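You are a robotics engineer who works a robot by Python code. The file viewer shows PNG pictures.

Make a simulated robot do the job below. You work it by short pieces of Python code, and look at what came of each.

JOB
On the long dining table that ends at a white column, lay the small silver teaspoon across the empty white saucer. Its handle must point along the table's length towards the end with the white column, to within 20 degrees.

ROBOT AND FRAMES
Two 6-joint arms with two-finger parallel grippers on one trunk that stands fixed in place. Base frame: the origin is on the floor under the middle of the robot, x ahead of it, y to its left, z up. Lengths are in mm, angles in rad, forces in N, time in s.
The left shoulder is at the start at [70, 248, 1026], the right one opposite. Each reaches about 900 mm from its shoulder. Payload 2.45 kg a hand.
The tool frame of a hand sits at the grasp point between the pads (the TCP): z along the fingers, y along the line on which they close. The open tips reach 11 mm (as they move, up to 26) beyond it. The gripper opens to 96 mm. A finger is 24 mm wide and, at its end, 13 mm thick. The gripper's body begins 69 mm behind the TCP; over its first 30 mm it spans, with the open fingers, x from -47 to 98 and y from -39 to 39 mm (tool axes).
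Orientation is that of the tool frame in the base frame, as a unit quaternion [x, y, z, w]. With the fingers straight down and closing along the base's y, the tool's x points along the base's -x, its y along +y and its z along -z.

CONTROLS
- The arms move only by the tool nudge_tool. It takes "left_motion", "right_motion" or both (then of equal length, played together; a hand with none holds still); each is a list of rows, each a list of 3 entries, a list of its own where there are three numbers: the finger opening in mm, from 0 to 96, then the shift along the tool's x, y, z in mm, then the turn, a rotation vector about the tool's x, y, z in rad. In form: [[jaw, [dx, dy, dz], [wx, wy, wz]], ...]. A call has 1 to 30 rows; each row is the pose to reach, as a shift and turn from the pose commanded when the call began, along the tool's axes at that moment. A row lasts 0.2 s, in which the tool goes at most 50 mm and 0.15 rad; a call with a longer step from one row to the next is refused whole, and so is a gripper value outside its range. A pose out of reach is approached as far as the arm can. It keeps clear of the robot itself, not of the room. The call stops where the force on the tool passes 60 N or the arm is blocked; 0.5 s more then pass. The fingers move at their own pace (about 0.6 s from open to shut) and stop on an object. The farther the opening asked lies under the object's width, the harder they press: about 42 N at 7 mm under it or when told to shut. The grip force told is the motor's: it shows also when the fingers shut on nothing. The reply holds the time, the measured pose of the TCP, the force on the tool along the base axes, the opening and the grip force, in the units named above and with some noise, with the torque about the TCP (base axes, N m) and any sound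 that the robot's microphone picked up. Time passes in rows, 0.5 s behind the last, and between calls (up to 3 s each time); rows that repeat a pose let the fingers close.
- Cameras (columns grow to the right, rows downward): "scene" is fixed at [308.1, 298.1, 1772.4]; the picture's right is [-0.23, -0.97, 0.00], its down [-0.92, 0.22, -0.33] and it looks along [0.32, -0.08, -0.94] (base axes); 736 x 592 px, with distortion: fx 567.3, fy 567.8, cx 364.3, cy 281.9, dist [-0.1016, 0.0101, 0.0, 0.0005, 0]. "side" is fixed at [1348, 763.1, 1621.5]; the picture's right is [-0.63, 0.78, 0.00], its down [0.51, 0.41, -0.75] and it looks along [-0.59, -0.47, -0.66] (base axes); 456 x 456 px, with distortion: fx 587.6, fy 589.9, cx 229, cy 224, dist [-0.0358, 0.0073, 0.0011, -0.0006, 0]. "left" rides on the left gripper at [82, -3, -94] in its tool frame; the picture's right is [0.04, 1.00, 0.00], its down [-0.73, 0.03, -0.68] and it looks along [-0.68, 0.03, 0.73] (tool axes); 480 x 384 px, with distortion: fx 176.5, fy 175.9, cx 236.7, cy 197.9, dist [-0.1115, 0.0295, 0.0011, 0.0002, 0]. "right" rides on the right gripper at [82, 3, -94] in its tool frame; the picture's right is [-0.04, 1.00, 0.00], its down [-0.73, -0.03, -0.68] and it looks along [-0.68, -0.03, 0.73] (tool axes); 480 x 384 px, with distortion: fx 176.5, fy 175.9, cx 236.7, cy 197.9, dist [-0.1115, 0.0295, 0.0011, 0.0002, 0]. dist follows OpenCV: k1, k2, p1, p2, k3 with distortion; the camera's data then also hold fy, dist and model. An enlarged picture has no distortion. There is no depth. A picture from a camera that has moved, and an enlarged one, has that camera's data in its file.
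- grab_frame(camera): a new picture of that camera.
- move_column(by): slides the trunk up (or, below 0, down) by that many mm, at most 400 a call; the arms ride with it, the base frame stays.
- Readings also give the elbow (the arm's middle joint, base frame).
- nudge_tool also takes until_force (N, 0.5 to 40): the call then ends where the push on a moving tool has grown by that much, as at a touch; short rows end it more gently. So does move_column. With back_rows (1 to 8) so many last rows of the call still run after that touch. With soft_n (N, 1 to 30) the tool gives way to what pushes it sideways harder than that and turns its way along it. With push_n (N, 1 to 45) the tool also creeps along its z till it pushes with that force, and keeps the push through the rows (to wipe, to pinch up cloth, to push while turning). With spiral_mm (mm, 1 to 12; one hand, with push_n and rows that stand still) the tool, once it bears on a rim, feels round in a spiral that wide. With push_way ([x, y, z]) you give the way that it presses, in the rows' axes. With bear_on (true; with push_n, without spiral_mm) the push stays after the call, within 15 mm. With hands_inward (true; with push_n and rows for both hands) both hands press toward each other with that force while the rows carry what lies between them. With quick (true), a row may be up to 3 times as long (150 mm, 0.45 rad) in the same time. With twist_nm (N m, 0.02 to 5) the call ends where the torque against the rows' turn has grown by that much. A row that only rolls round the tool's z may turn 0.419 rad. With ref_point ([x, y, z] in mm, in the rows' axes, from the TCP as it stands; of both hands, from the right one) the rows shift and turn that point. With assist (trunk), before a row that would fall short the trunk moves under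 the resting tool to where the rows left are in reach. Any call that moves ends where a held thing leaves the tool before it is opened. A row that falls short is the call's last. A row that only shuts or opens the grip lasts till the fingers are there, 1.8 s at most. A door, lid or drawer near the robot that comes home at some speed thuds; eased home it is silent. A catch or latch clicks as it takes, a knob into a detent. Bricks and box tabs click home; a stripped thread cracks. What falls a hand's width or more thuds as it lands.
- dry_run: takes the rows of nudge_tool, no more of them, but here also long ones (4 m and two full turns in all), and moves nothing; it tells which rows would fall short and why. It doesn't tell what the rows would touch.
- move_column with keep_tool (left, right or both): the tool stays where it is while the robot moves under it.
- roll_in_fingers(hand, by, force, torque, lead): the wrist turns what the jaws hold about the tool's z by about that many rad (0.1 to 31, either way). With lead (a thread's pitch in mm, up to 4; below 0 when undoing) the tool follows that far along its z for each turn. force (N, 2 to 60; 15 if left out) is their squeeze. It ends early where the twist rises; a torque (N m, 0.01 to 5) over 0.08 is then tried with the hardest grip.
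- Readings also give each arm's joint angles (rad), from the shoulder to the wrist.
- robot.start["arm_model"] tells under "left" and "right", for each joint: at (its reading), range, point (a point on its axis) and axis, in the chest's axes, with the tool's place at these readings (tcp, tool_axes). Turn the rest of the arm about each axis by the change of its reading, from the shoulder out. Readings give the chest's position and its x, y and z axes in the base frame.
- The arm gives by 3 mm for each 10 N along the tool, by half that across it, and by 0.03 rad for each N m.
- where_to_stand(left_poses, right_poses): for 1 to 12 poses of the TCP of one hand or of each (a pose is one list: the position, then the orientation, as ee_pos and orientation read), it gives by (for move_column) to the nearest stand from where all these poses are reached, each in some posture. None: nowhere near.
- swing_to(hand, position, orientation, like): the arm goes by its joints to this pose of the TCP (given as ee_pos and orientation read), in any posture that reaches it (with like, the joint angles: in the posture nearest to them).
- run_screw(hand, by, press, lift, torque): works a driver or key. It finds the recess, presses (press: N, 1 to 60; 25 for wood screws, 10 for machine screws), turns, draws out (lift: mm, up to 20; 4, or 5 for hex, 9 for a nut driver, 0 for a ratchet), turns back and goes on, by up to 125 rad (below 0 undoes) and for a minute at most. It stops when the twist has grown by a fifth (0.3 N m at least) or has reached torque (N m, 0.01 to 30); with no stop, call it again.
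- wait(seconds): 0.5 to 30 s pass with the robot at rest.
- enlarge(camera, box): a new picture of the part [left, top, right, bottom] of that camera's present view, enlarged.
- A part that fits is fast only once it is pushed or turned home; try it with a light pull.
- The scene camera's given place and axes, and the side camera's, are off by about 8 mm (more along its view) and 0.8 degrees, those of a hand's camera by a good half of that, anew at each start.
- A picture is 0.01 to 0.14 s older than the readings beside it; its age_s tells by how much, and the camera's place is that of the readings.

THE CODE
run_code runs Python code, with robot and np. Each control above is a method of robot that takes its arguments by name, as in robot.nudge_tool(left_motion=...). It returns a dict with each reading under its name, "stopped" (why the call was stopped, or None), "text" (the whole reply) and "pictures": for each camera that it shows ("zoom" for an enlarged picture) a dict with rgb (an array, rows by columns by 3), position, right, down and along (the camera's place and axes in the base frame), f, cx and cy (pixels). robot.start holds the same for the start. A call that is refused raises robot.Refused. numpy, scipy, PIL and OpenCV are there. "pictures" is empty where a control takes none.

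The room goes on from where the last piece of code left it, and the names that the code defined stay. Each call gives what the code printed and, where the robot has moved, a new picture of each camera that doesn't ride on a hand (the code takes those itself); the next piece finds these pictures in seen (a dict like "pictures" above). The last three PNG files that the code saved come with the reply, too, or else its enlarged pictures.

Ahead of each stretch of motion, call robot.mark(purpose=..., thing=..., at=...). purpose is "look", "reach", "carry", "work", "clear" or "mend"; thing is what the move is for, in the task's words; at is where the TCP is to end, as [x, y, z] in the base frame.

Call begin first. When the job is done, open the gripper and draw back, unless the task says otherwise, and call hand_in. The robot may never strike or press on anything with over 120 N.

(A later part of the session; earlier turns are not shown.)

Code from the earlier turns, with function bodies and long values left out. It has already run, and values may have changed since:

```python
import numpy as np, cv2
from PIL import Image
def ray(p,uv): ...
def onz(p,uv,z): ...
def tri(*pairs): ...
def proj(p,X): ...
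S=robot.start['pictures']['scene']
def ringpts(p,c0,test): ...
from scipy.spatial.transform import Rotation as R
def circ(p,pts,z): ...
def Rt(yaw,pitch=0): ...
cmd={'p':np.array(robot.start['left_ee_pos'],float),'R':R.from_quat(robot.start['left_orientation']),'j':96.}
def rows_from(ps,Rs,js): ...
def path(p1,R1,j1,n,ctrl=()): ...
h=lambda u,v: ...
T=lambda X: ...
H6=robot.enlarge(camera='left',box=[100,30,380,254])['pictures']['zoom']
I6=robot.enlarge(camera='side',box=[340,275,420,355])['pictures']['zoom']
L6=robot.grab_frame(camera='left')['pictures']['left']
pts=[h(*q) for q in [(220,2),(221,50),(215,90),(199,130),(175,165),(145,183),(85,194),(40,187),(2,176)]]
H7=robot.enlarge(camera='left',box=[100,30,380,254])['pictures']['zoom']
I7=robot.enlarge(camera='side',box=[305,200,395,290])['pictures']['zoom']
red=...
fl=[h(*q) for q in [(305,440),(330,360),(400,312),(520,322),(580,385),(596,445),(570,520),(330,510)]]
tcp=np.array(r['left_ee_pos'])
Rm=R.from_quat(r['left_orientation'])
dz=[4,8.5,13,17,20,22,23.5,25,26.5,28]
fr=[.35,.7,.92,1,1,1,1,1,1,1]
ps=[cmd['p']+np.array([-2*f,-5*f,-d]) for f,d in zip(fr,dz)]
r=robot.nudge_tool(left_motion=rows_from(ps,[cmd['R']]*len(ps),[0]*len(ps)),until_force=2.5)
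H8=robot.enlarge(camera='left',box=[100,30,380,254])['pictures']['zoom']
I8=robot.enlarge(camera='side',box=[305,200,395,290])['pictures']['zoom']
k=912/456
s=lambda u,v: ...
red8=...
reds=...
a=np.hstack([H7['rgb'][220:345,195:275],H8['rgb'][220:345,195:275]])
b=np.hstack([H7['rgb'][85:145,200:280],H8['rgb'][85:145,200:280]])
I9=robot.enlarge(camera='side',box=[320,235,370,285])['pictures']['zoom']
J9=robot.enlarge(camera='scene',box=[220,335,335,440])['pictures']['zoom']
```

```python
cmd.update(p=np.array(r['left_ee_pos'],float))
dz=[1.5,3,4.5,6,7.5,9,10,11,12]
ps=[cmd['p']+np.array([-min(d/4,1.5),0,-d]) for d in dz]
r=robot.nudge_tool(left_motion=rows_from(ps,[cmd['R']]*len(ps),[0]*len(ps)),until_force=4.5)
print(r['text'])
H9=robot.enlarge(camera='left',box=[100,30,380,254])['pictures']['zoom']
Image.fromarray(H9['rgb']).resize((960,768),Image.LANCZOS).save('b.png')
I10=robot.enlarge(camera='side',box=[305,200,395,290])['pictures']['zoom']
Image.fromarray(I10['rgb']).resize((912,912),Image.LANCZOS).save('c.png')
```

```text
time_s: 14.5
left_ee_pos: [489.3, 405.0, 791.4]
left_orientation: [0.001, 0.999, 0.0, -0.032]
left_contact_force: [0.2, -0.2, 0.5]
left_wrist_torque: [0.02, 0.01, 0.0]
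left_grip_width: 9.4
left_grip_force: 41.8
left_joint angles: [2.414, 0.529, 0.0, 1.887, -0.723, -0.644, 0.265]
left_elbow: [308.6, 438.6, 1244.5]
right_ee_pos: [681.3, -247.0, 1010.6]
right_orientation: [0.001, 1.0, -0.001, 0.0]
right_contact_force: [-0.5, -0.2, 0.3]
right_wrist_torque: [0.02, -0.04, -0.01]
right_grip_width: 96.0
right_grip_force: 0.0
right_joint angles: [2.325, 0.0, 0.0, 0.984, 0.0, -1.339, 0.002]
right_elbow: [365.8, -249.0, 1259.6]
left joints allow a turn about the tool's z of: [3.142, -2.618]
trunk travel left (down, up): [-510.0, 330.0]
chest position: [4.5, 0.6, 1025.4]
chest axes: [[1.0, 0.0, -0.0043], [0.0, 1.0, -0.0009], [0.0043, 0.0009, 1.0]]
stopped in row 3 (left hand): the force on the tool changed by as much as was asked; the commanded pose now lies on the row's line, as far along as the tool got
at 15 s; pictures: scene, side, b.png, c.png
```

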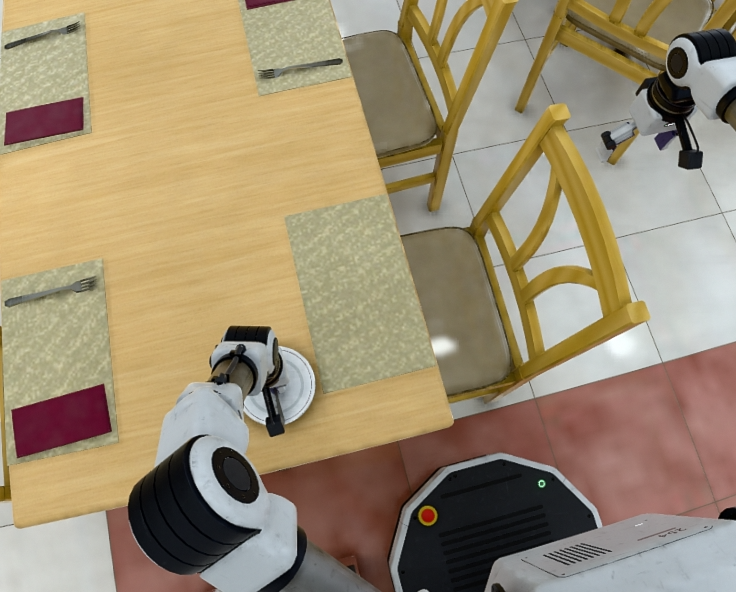

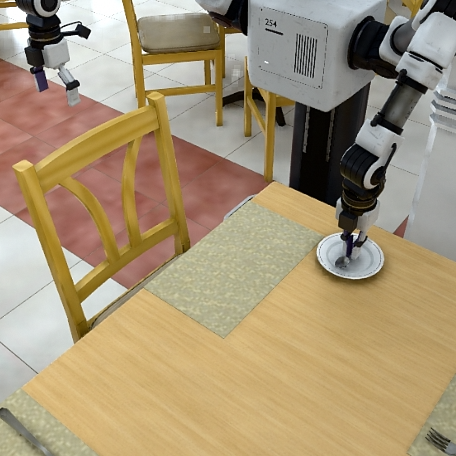

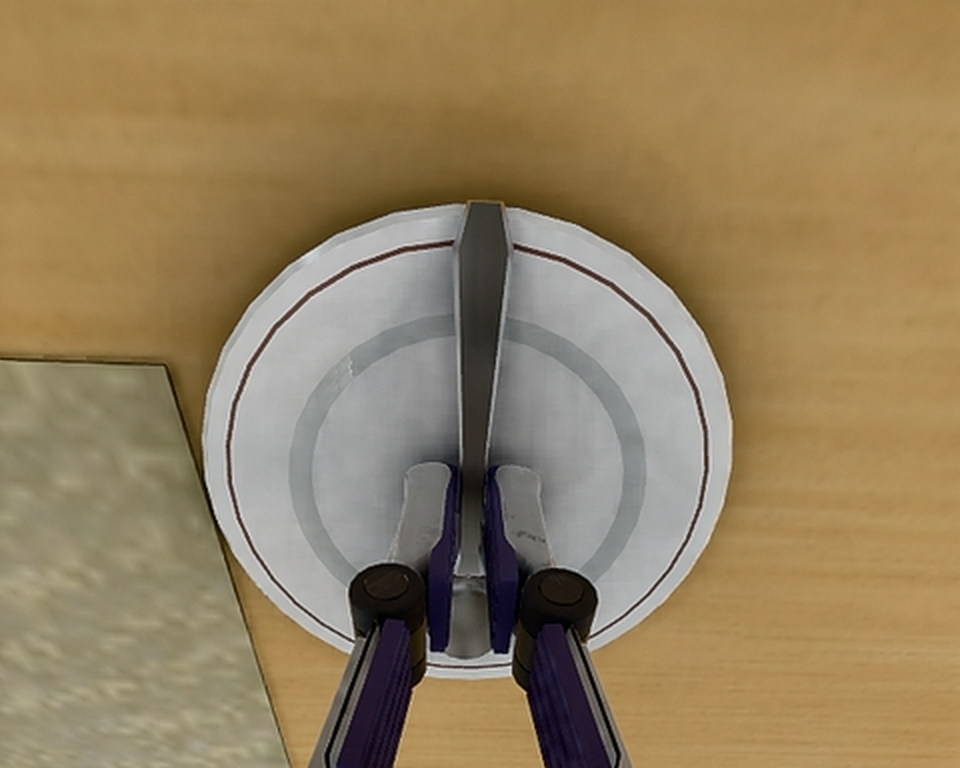

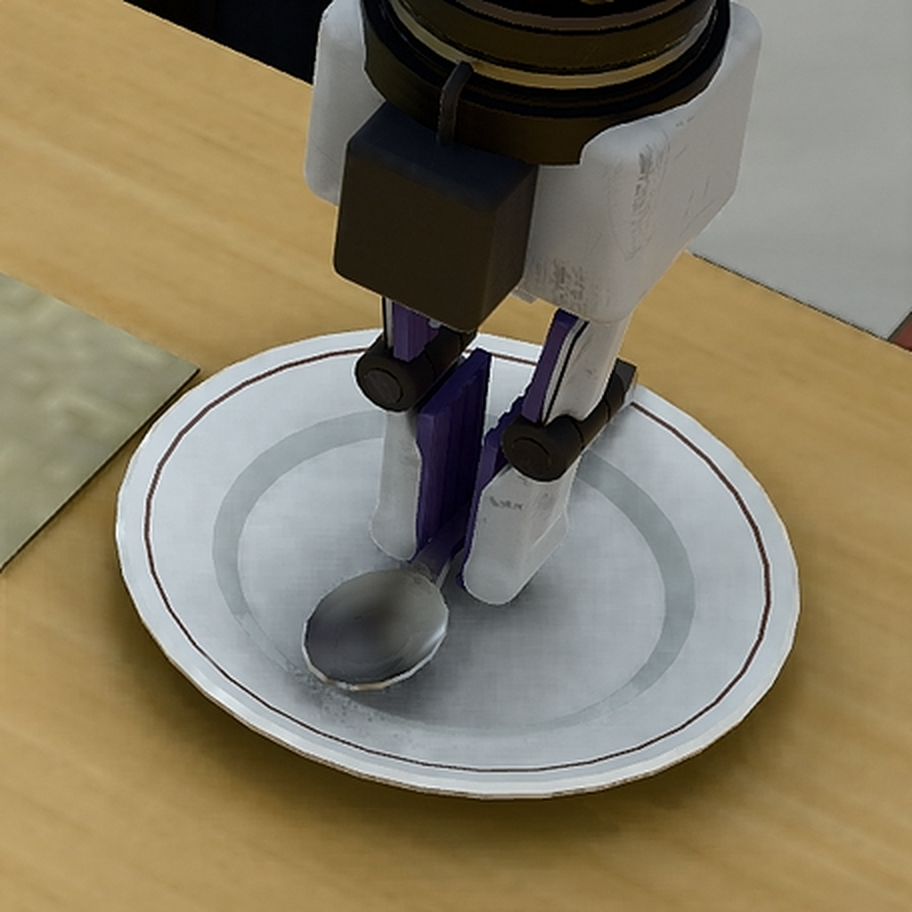

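```python
cmd.update(p=np.array(r['left_ee_pos'],float))
end=np.array([540,390,945.])
robot.mark(purpose='clear',thing='small silver teaspoon',at=end.tolist())
cmd['j']=28.
up=path(end,Rt(0),96,9,ctrl=[cmd['p']+[0,0,95]])
rows=[[14,[0,0,0],[0,0,0]],[22,[0,0,0],[0,0,0]],[28,[0,0,0],[0,0,0]],[28,[0,0,-0.5],[0,0,0]]]+up
r=robot.nudge_tool(left_motion=rows)
print(r['text'])
H10=robot.enlarge(camera='left',box=[160,0,330,136])['pictures']['zoom']
Image.fromarray(H10['rgb']).resize((960,768),Image.LANCZOS).save('b.png')
I11=robot.enlarge(camera='side',box=[305,200,395,290])['pictures']['zoom']
Image.fromarray(I11['rgb']).resize((912,912),Image.LANCZOS).save('c.png')
```

```text
time_s: 18.4
left_ee_pos: [540.9, 388.1, 944.9]
left_orientation: [0.001, 1.0, 0.001, -0.001]
left_contact_force: [-0.7, 0.2, -0.6]
left_wrist_torque: [0.0, -0.01, -0.03]
left_grip_width: 93.5
left_grip_force: 0.0
left_joint angles: [2.634, 0.391, 0.0, 1.696, -0.426, -0.944, 0.059]
left_elbow: [271.1, 394.1, 1315.0]
right_ee_pos: [681.3, -247.1, 1010.7]
right_orientation: [0.001, 1.0, -0.001, 0.0]
right_contact_force: [-0.7, -0.8, 0.5]
right_wrist_torque: [0.02, -0.01, -0.03]
right_grip_width: 96.0
right_grip_force: 0.0
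right_joint angles: [2.327, 0.0, 0.0, 0.984, 0.0, -1.339, 0.002]
right_elbow: [365.8, -246.7, 1259.9]
left joints allow a turn about the tool's z of: [2.967, -2.967]
trunk travel left (down, up): [-510.0, 330.0]
chest position: [4.5, 0.4, 1025.4]
chest axes: [[1.0, 0.0, -0.0043], [0.0, 1.0, -0.0007], [0.0043, 0.0007, 1.0]]
at 18 s; pictures: scene, side, b.png, c.png
```

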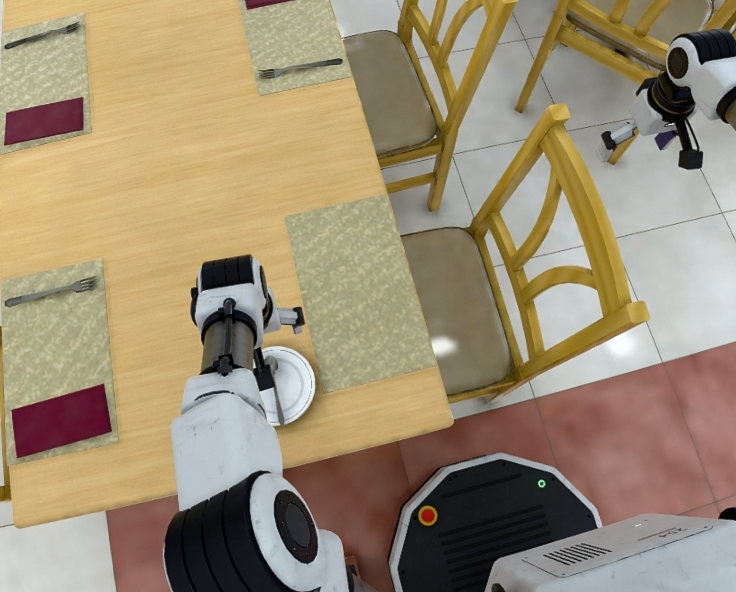

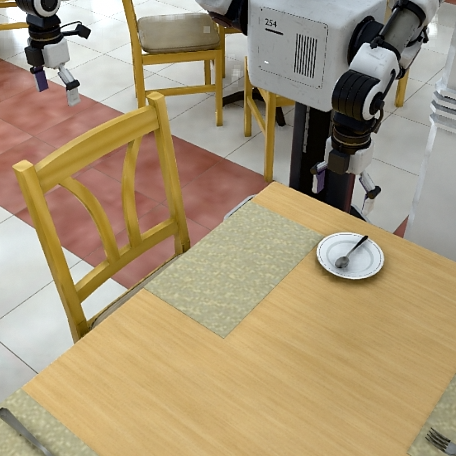

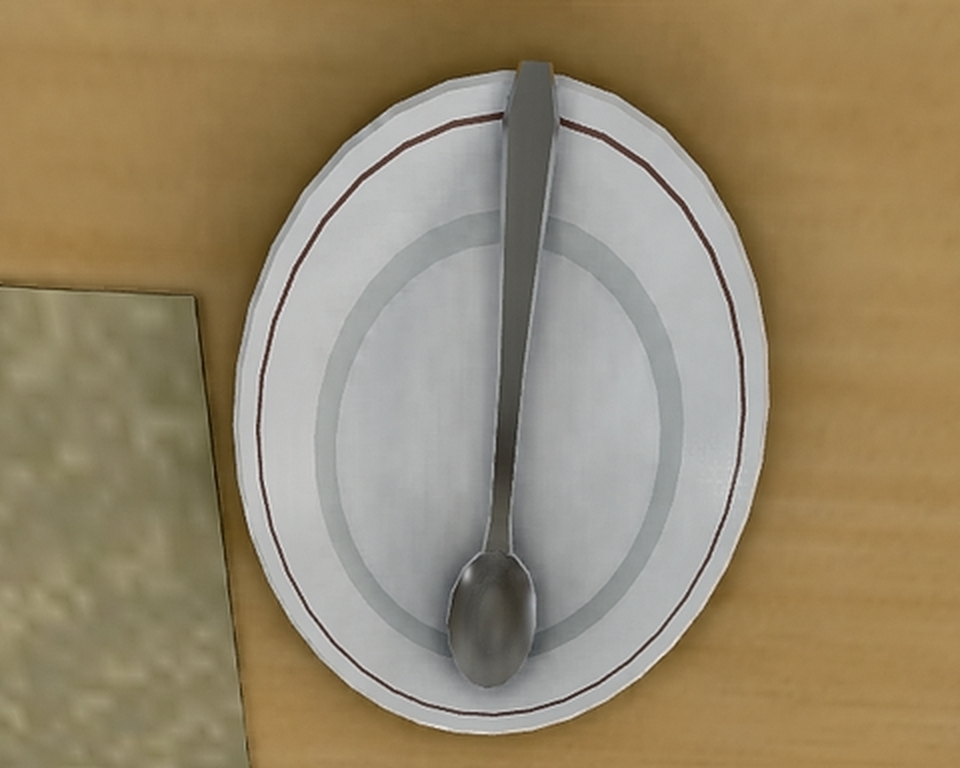

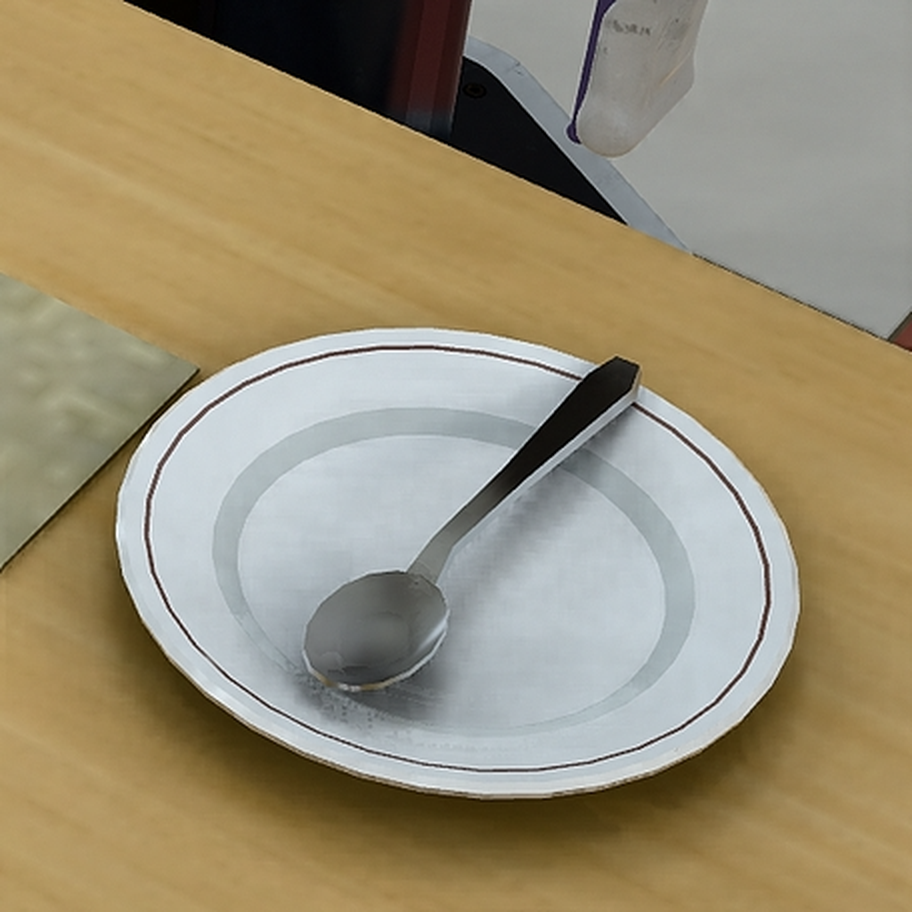

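```python
e=tri((H10,h(536,62)),(I11,s(627,360)));t=tri((H10,h(489,687)),(I11,s(330,684)))
v=e[0]-t[0];w=onz(S,(452,424),748)-onz(S,(331,0),748)
print(e,t,np.degrees(np.arctan2(-v[1],-v[0])),np.degrees(np.arctan2(-w[1],-w[0])))
Image.fromarray(np.hstack([S['rgb'],robot.grab_frame(camera='scene')['pictures']['scene']['rgb']])).save('a.png')
```

```text
(array([422.1, 406. , 763.2]), [0.2, 0.2]) (array([547.9, 406.6, 763.9]), [0.6, 0.6]) 0.27326873640485755 -0.07584156779759882
at 18 s; pictures: a.png
```

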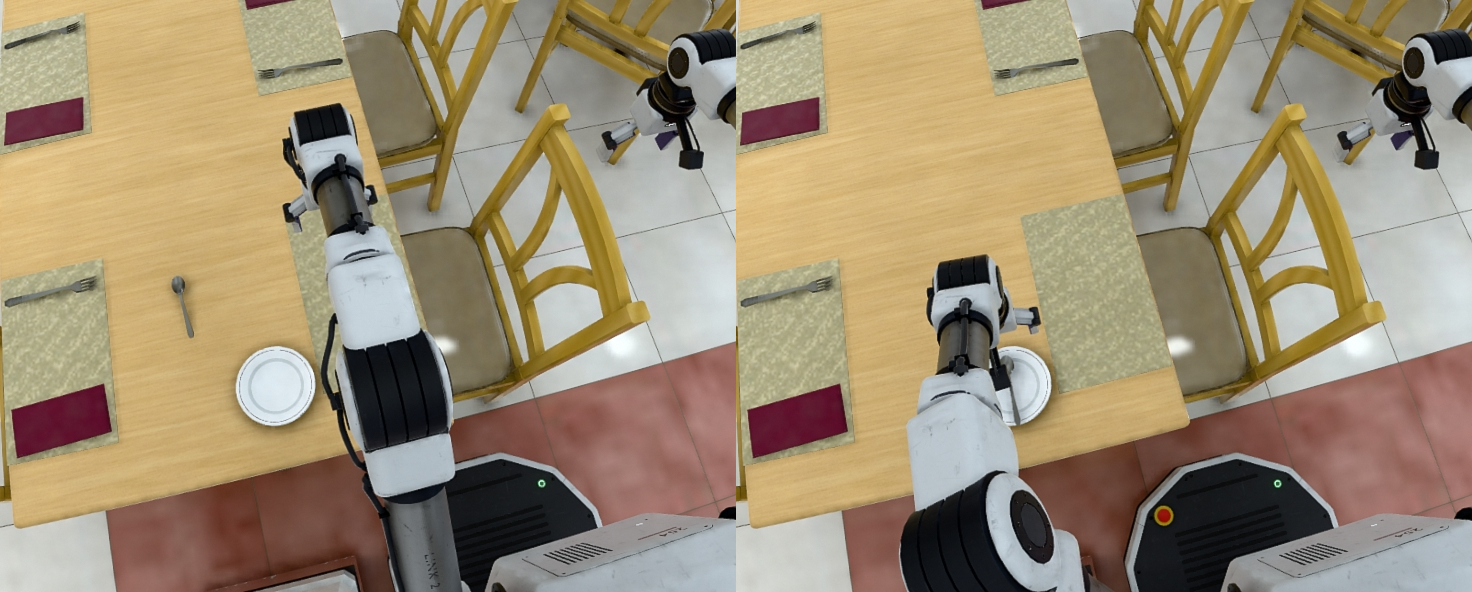

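Request:
hand_in()

```text
Handed in.
```

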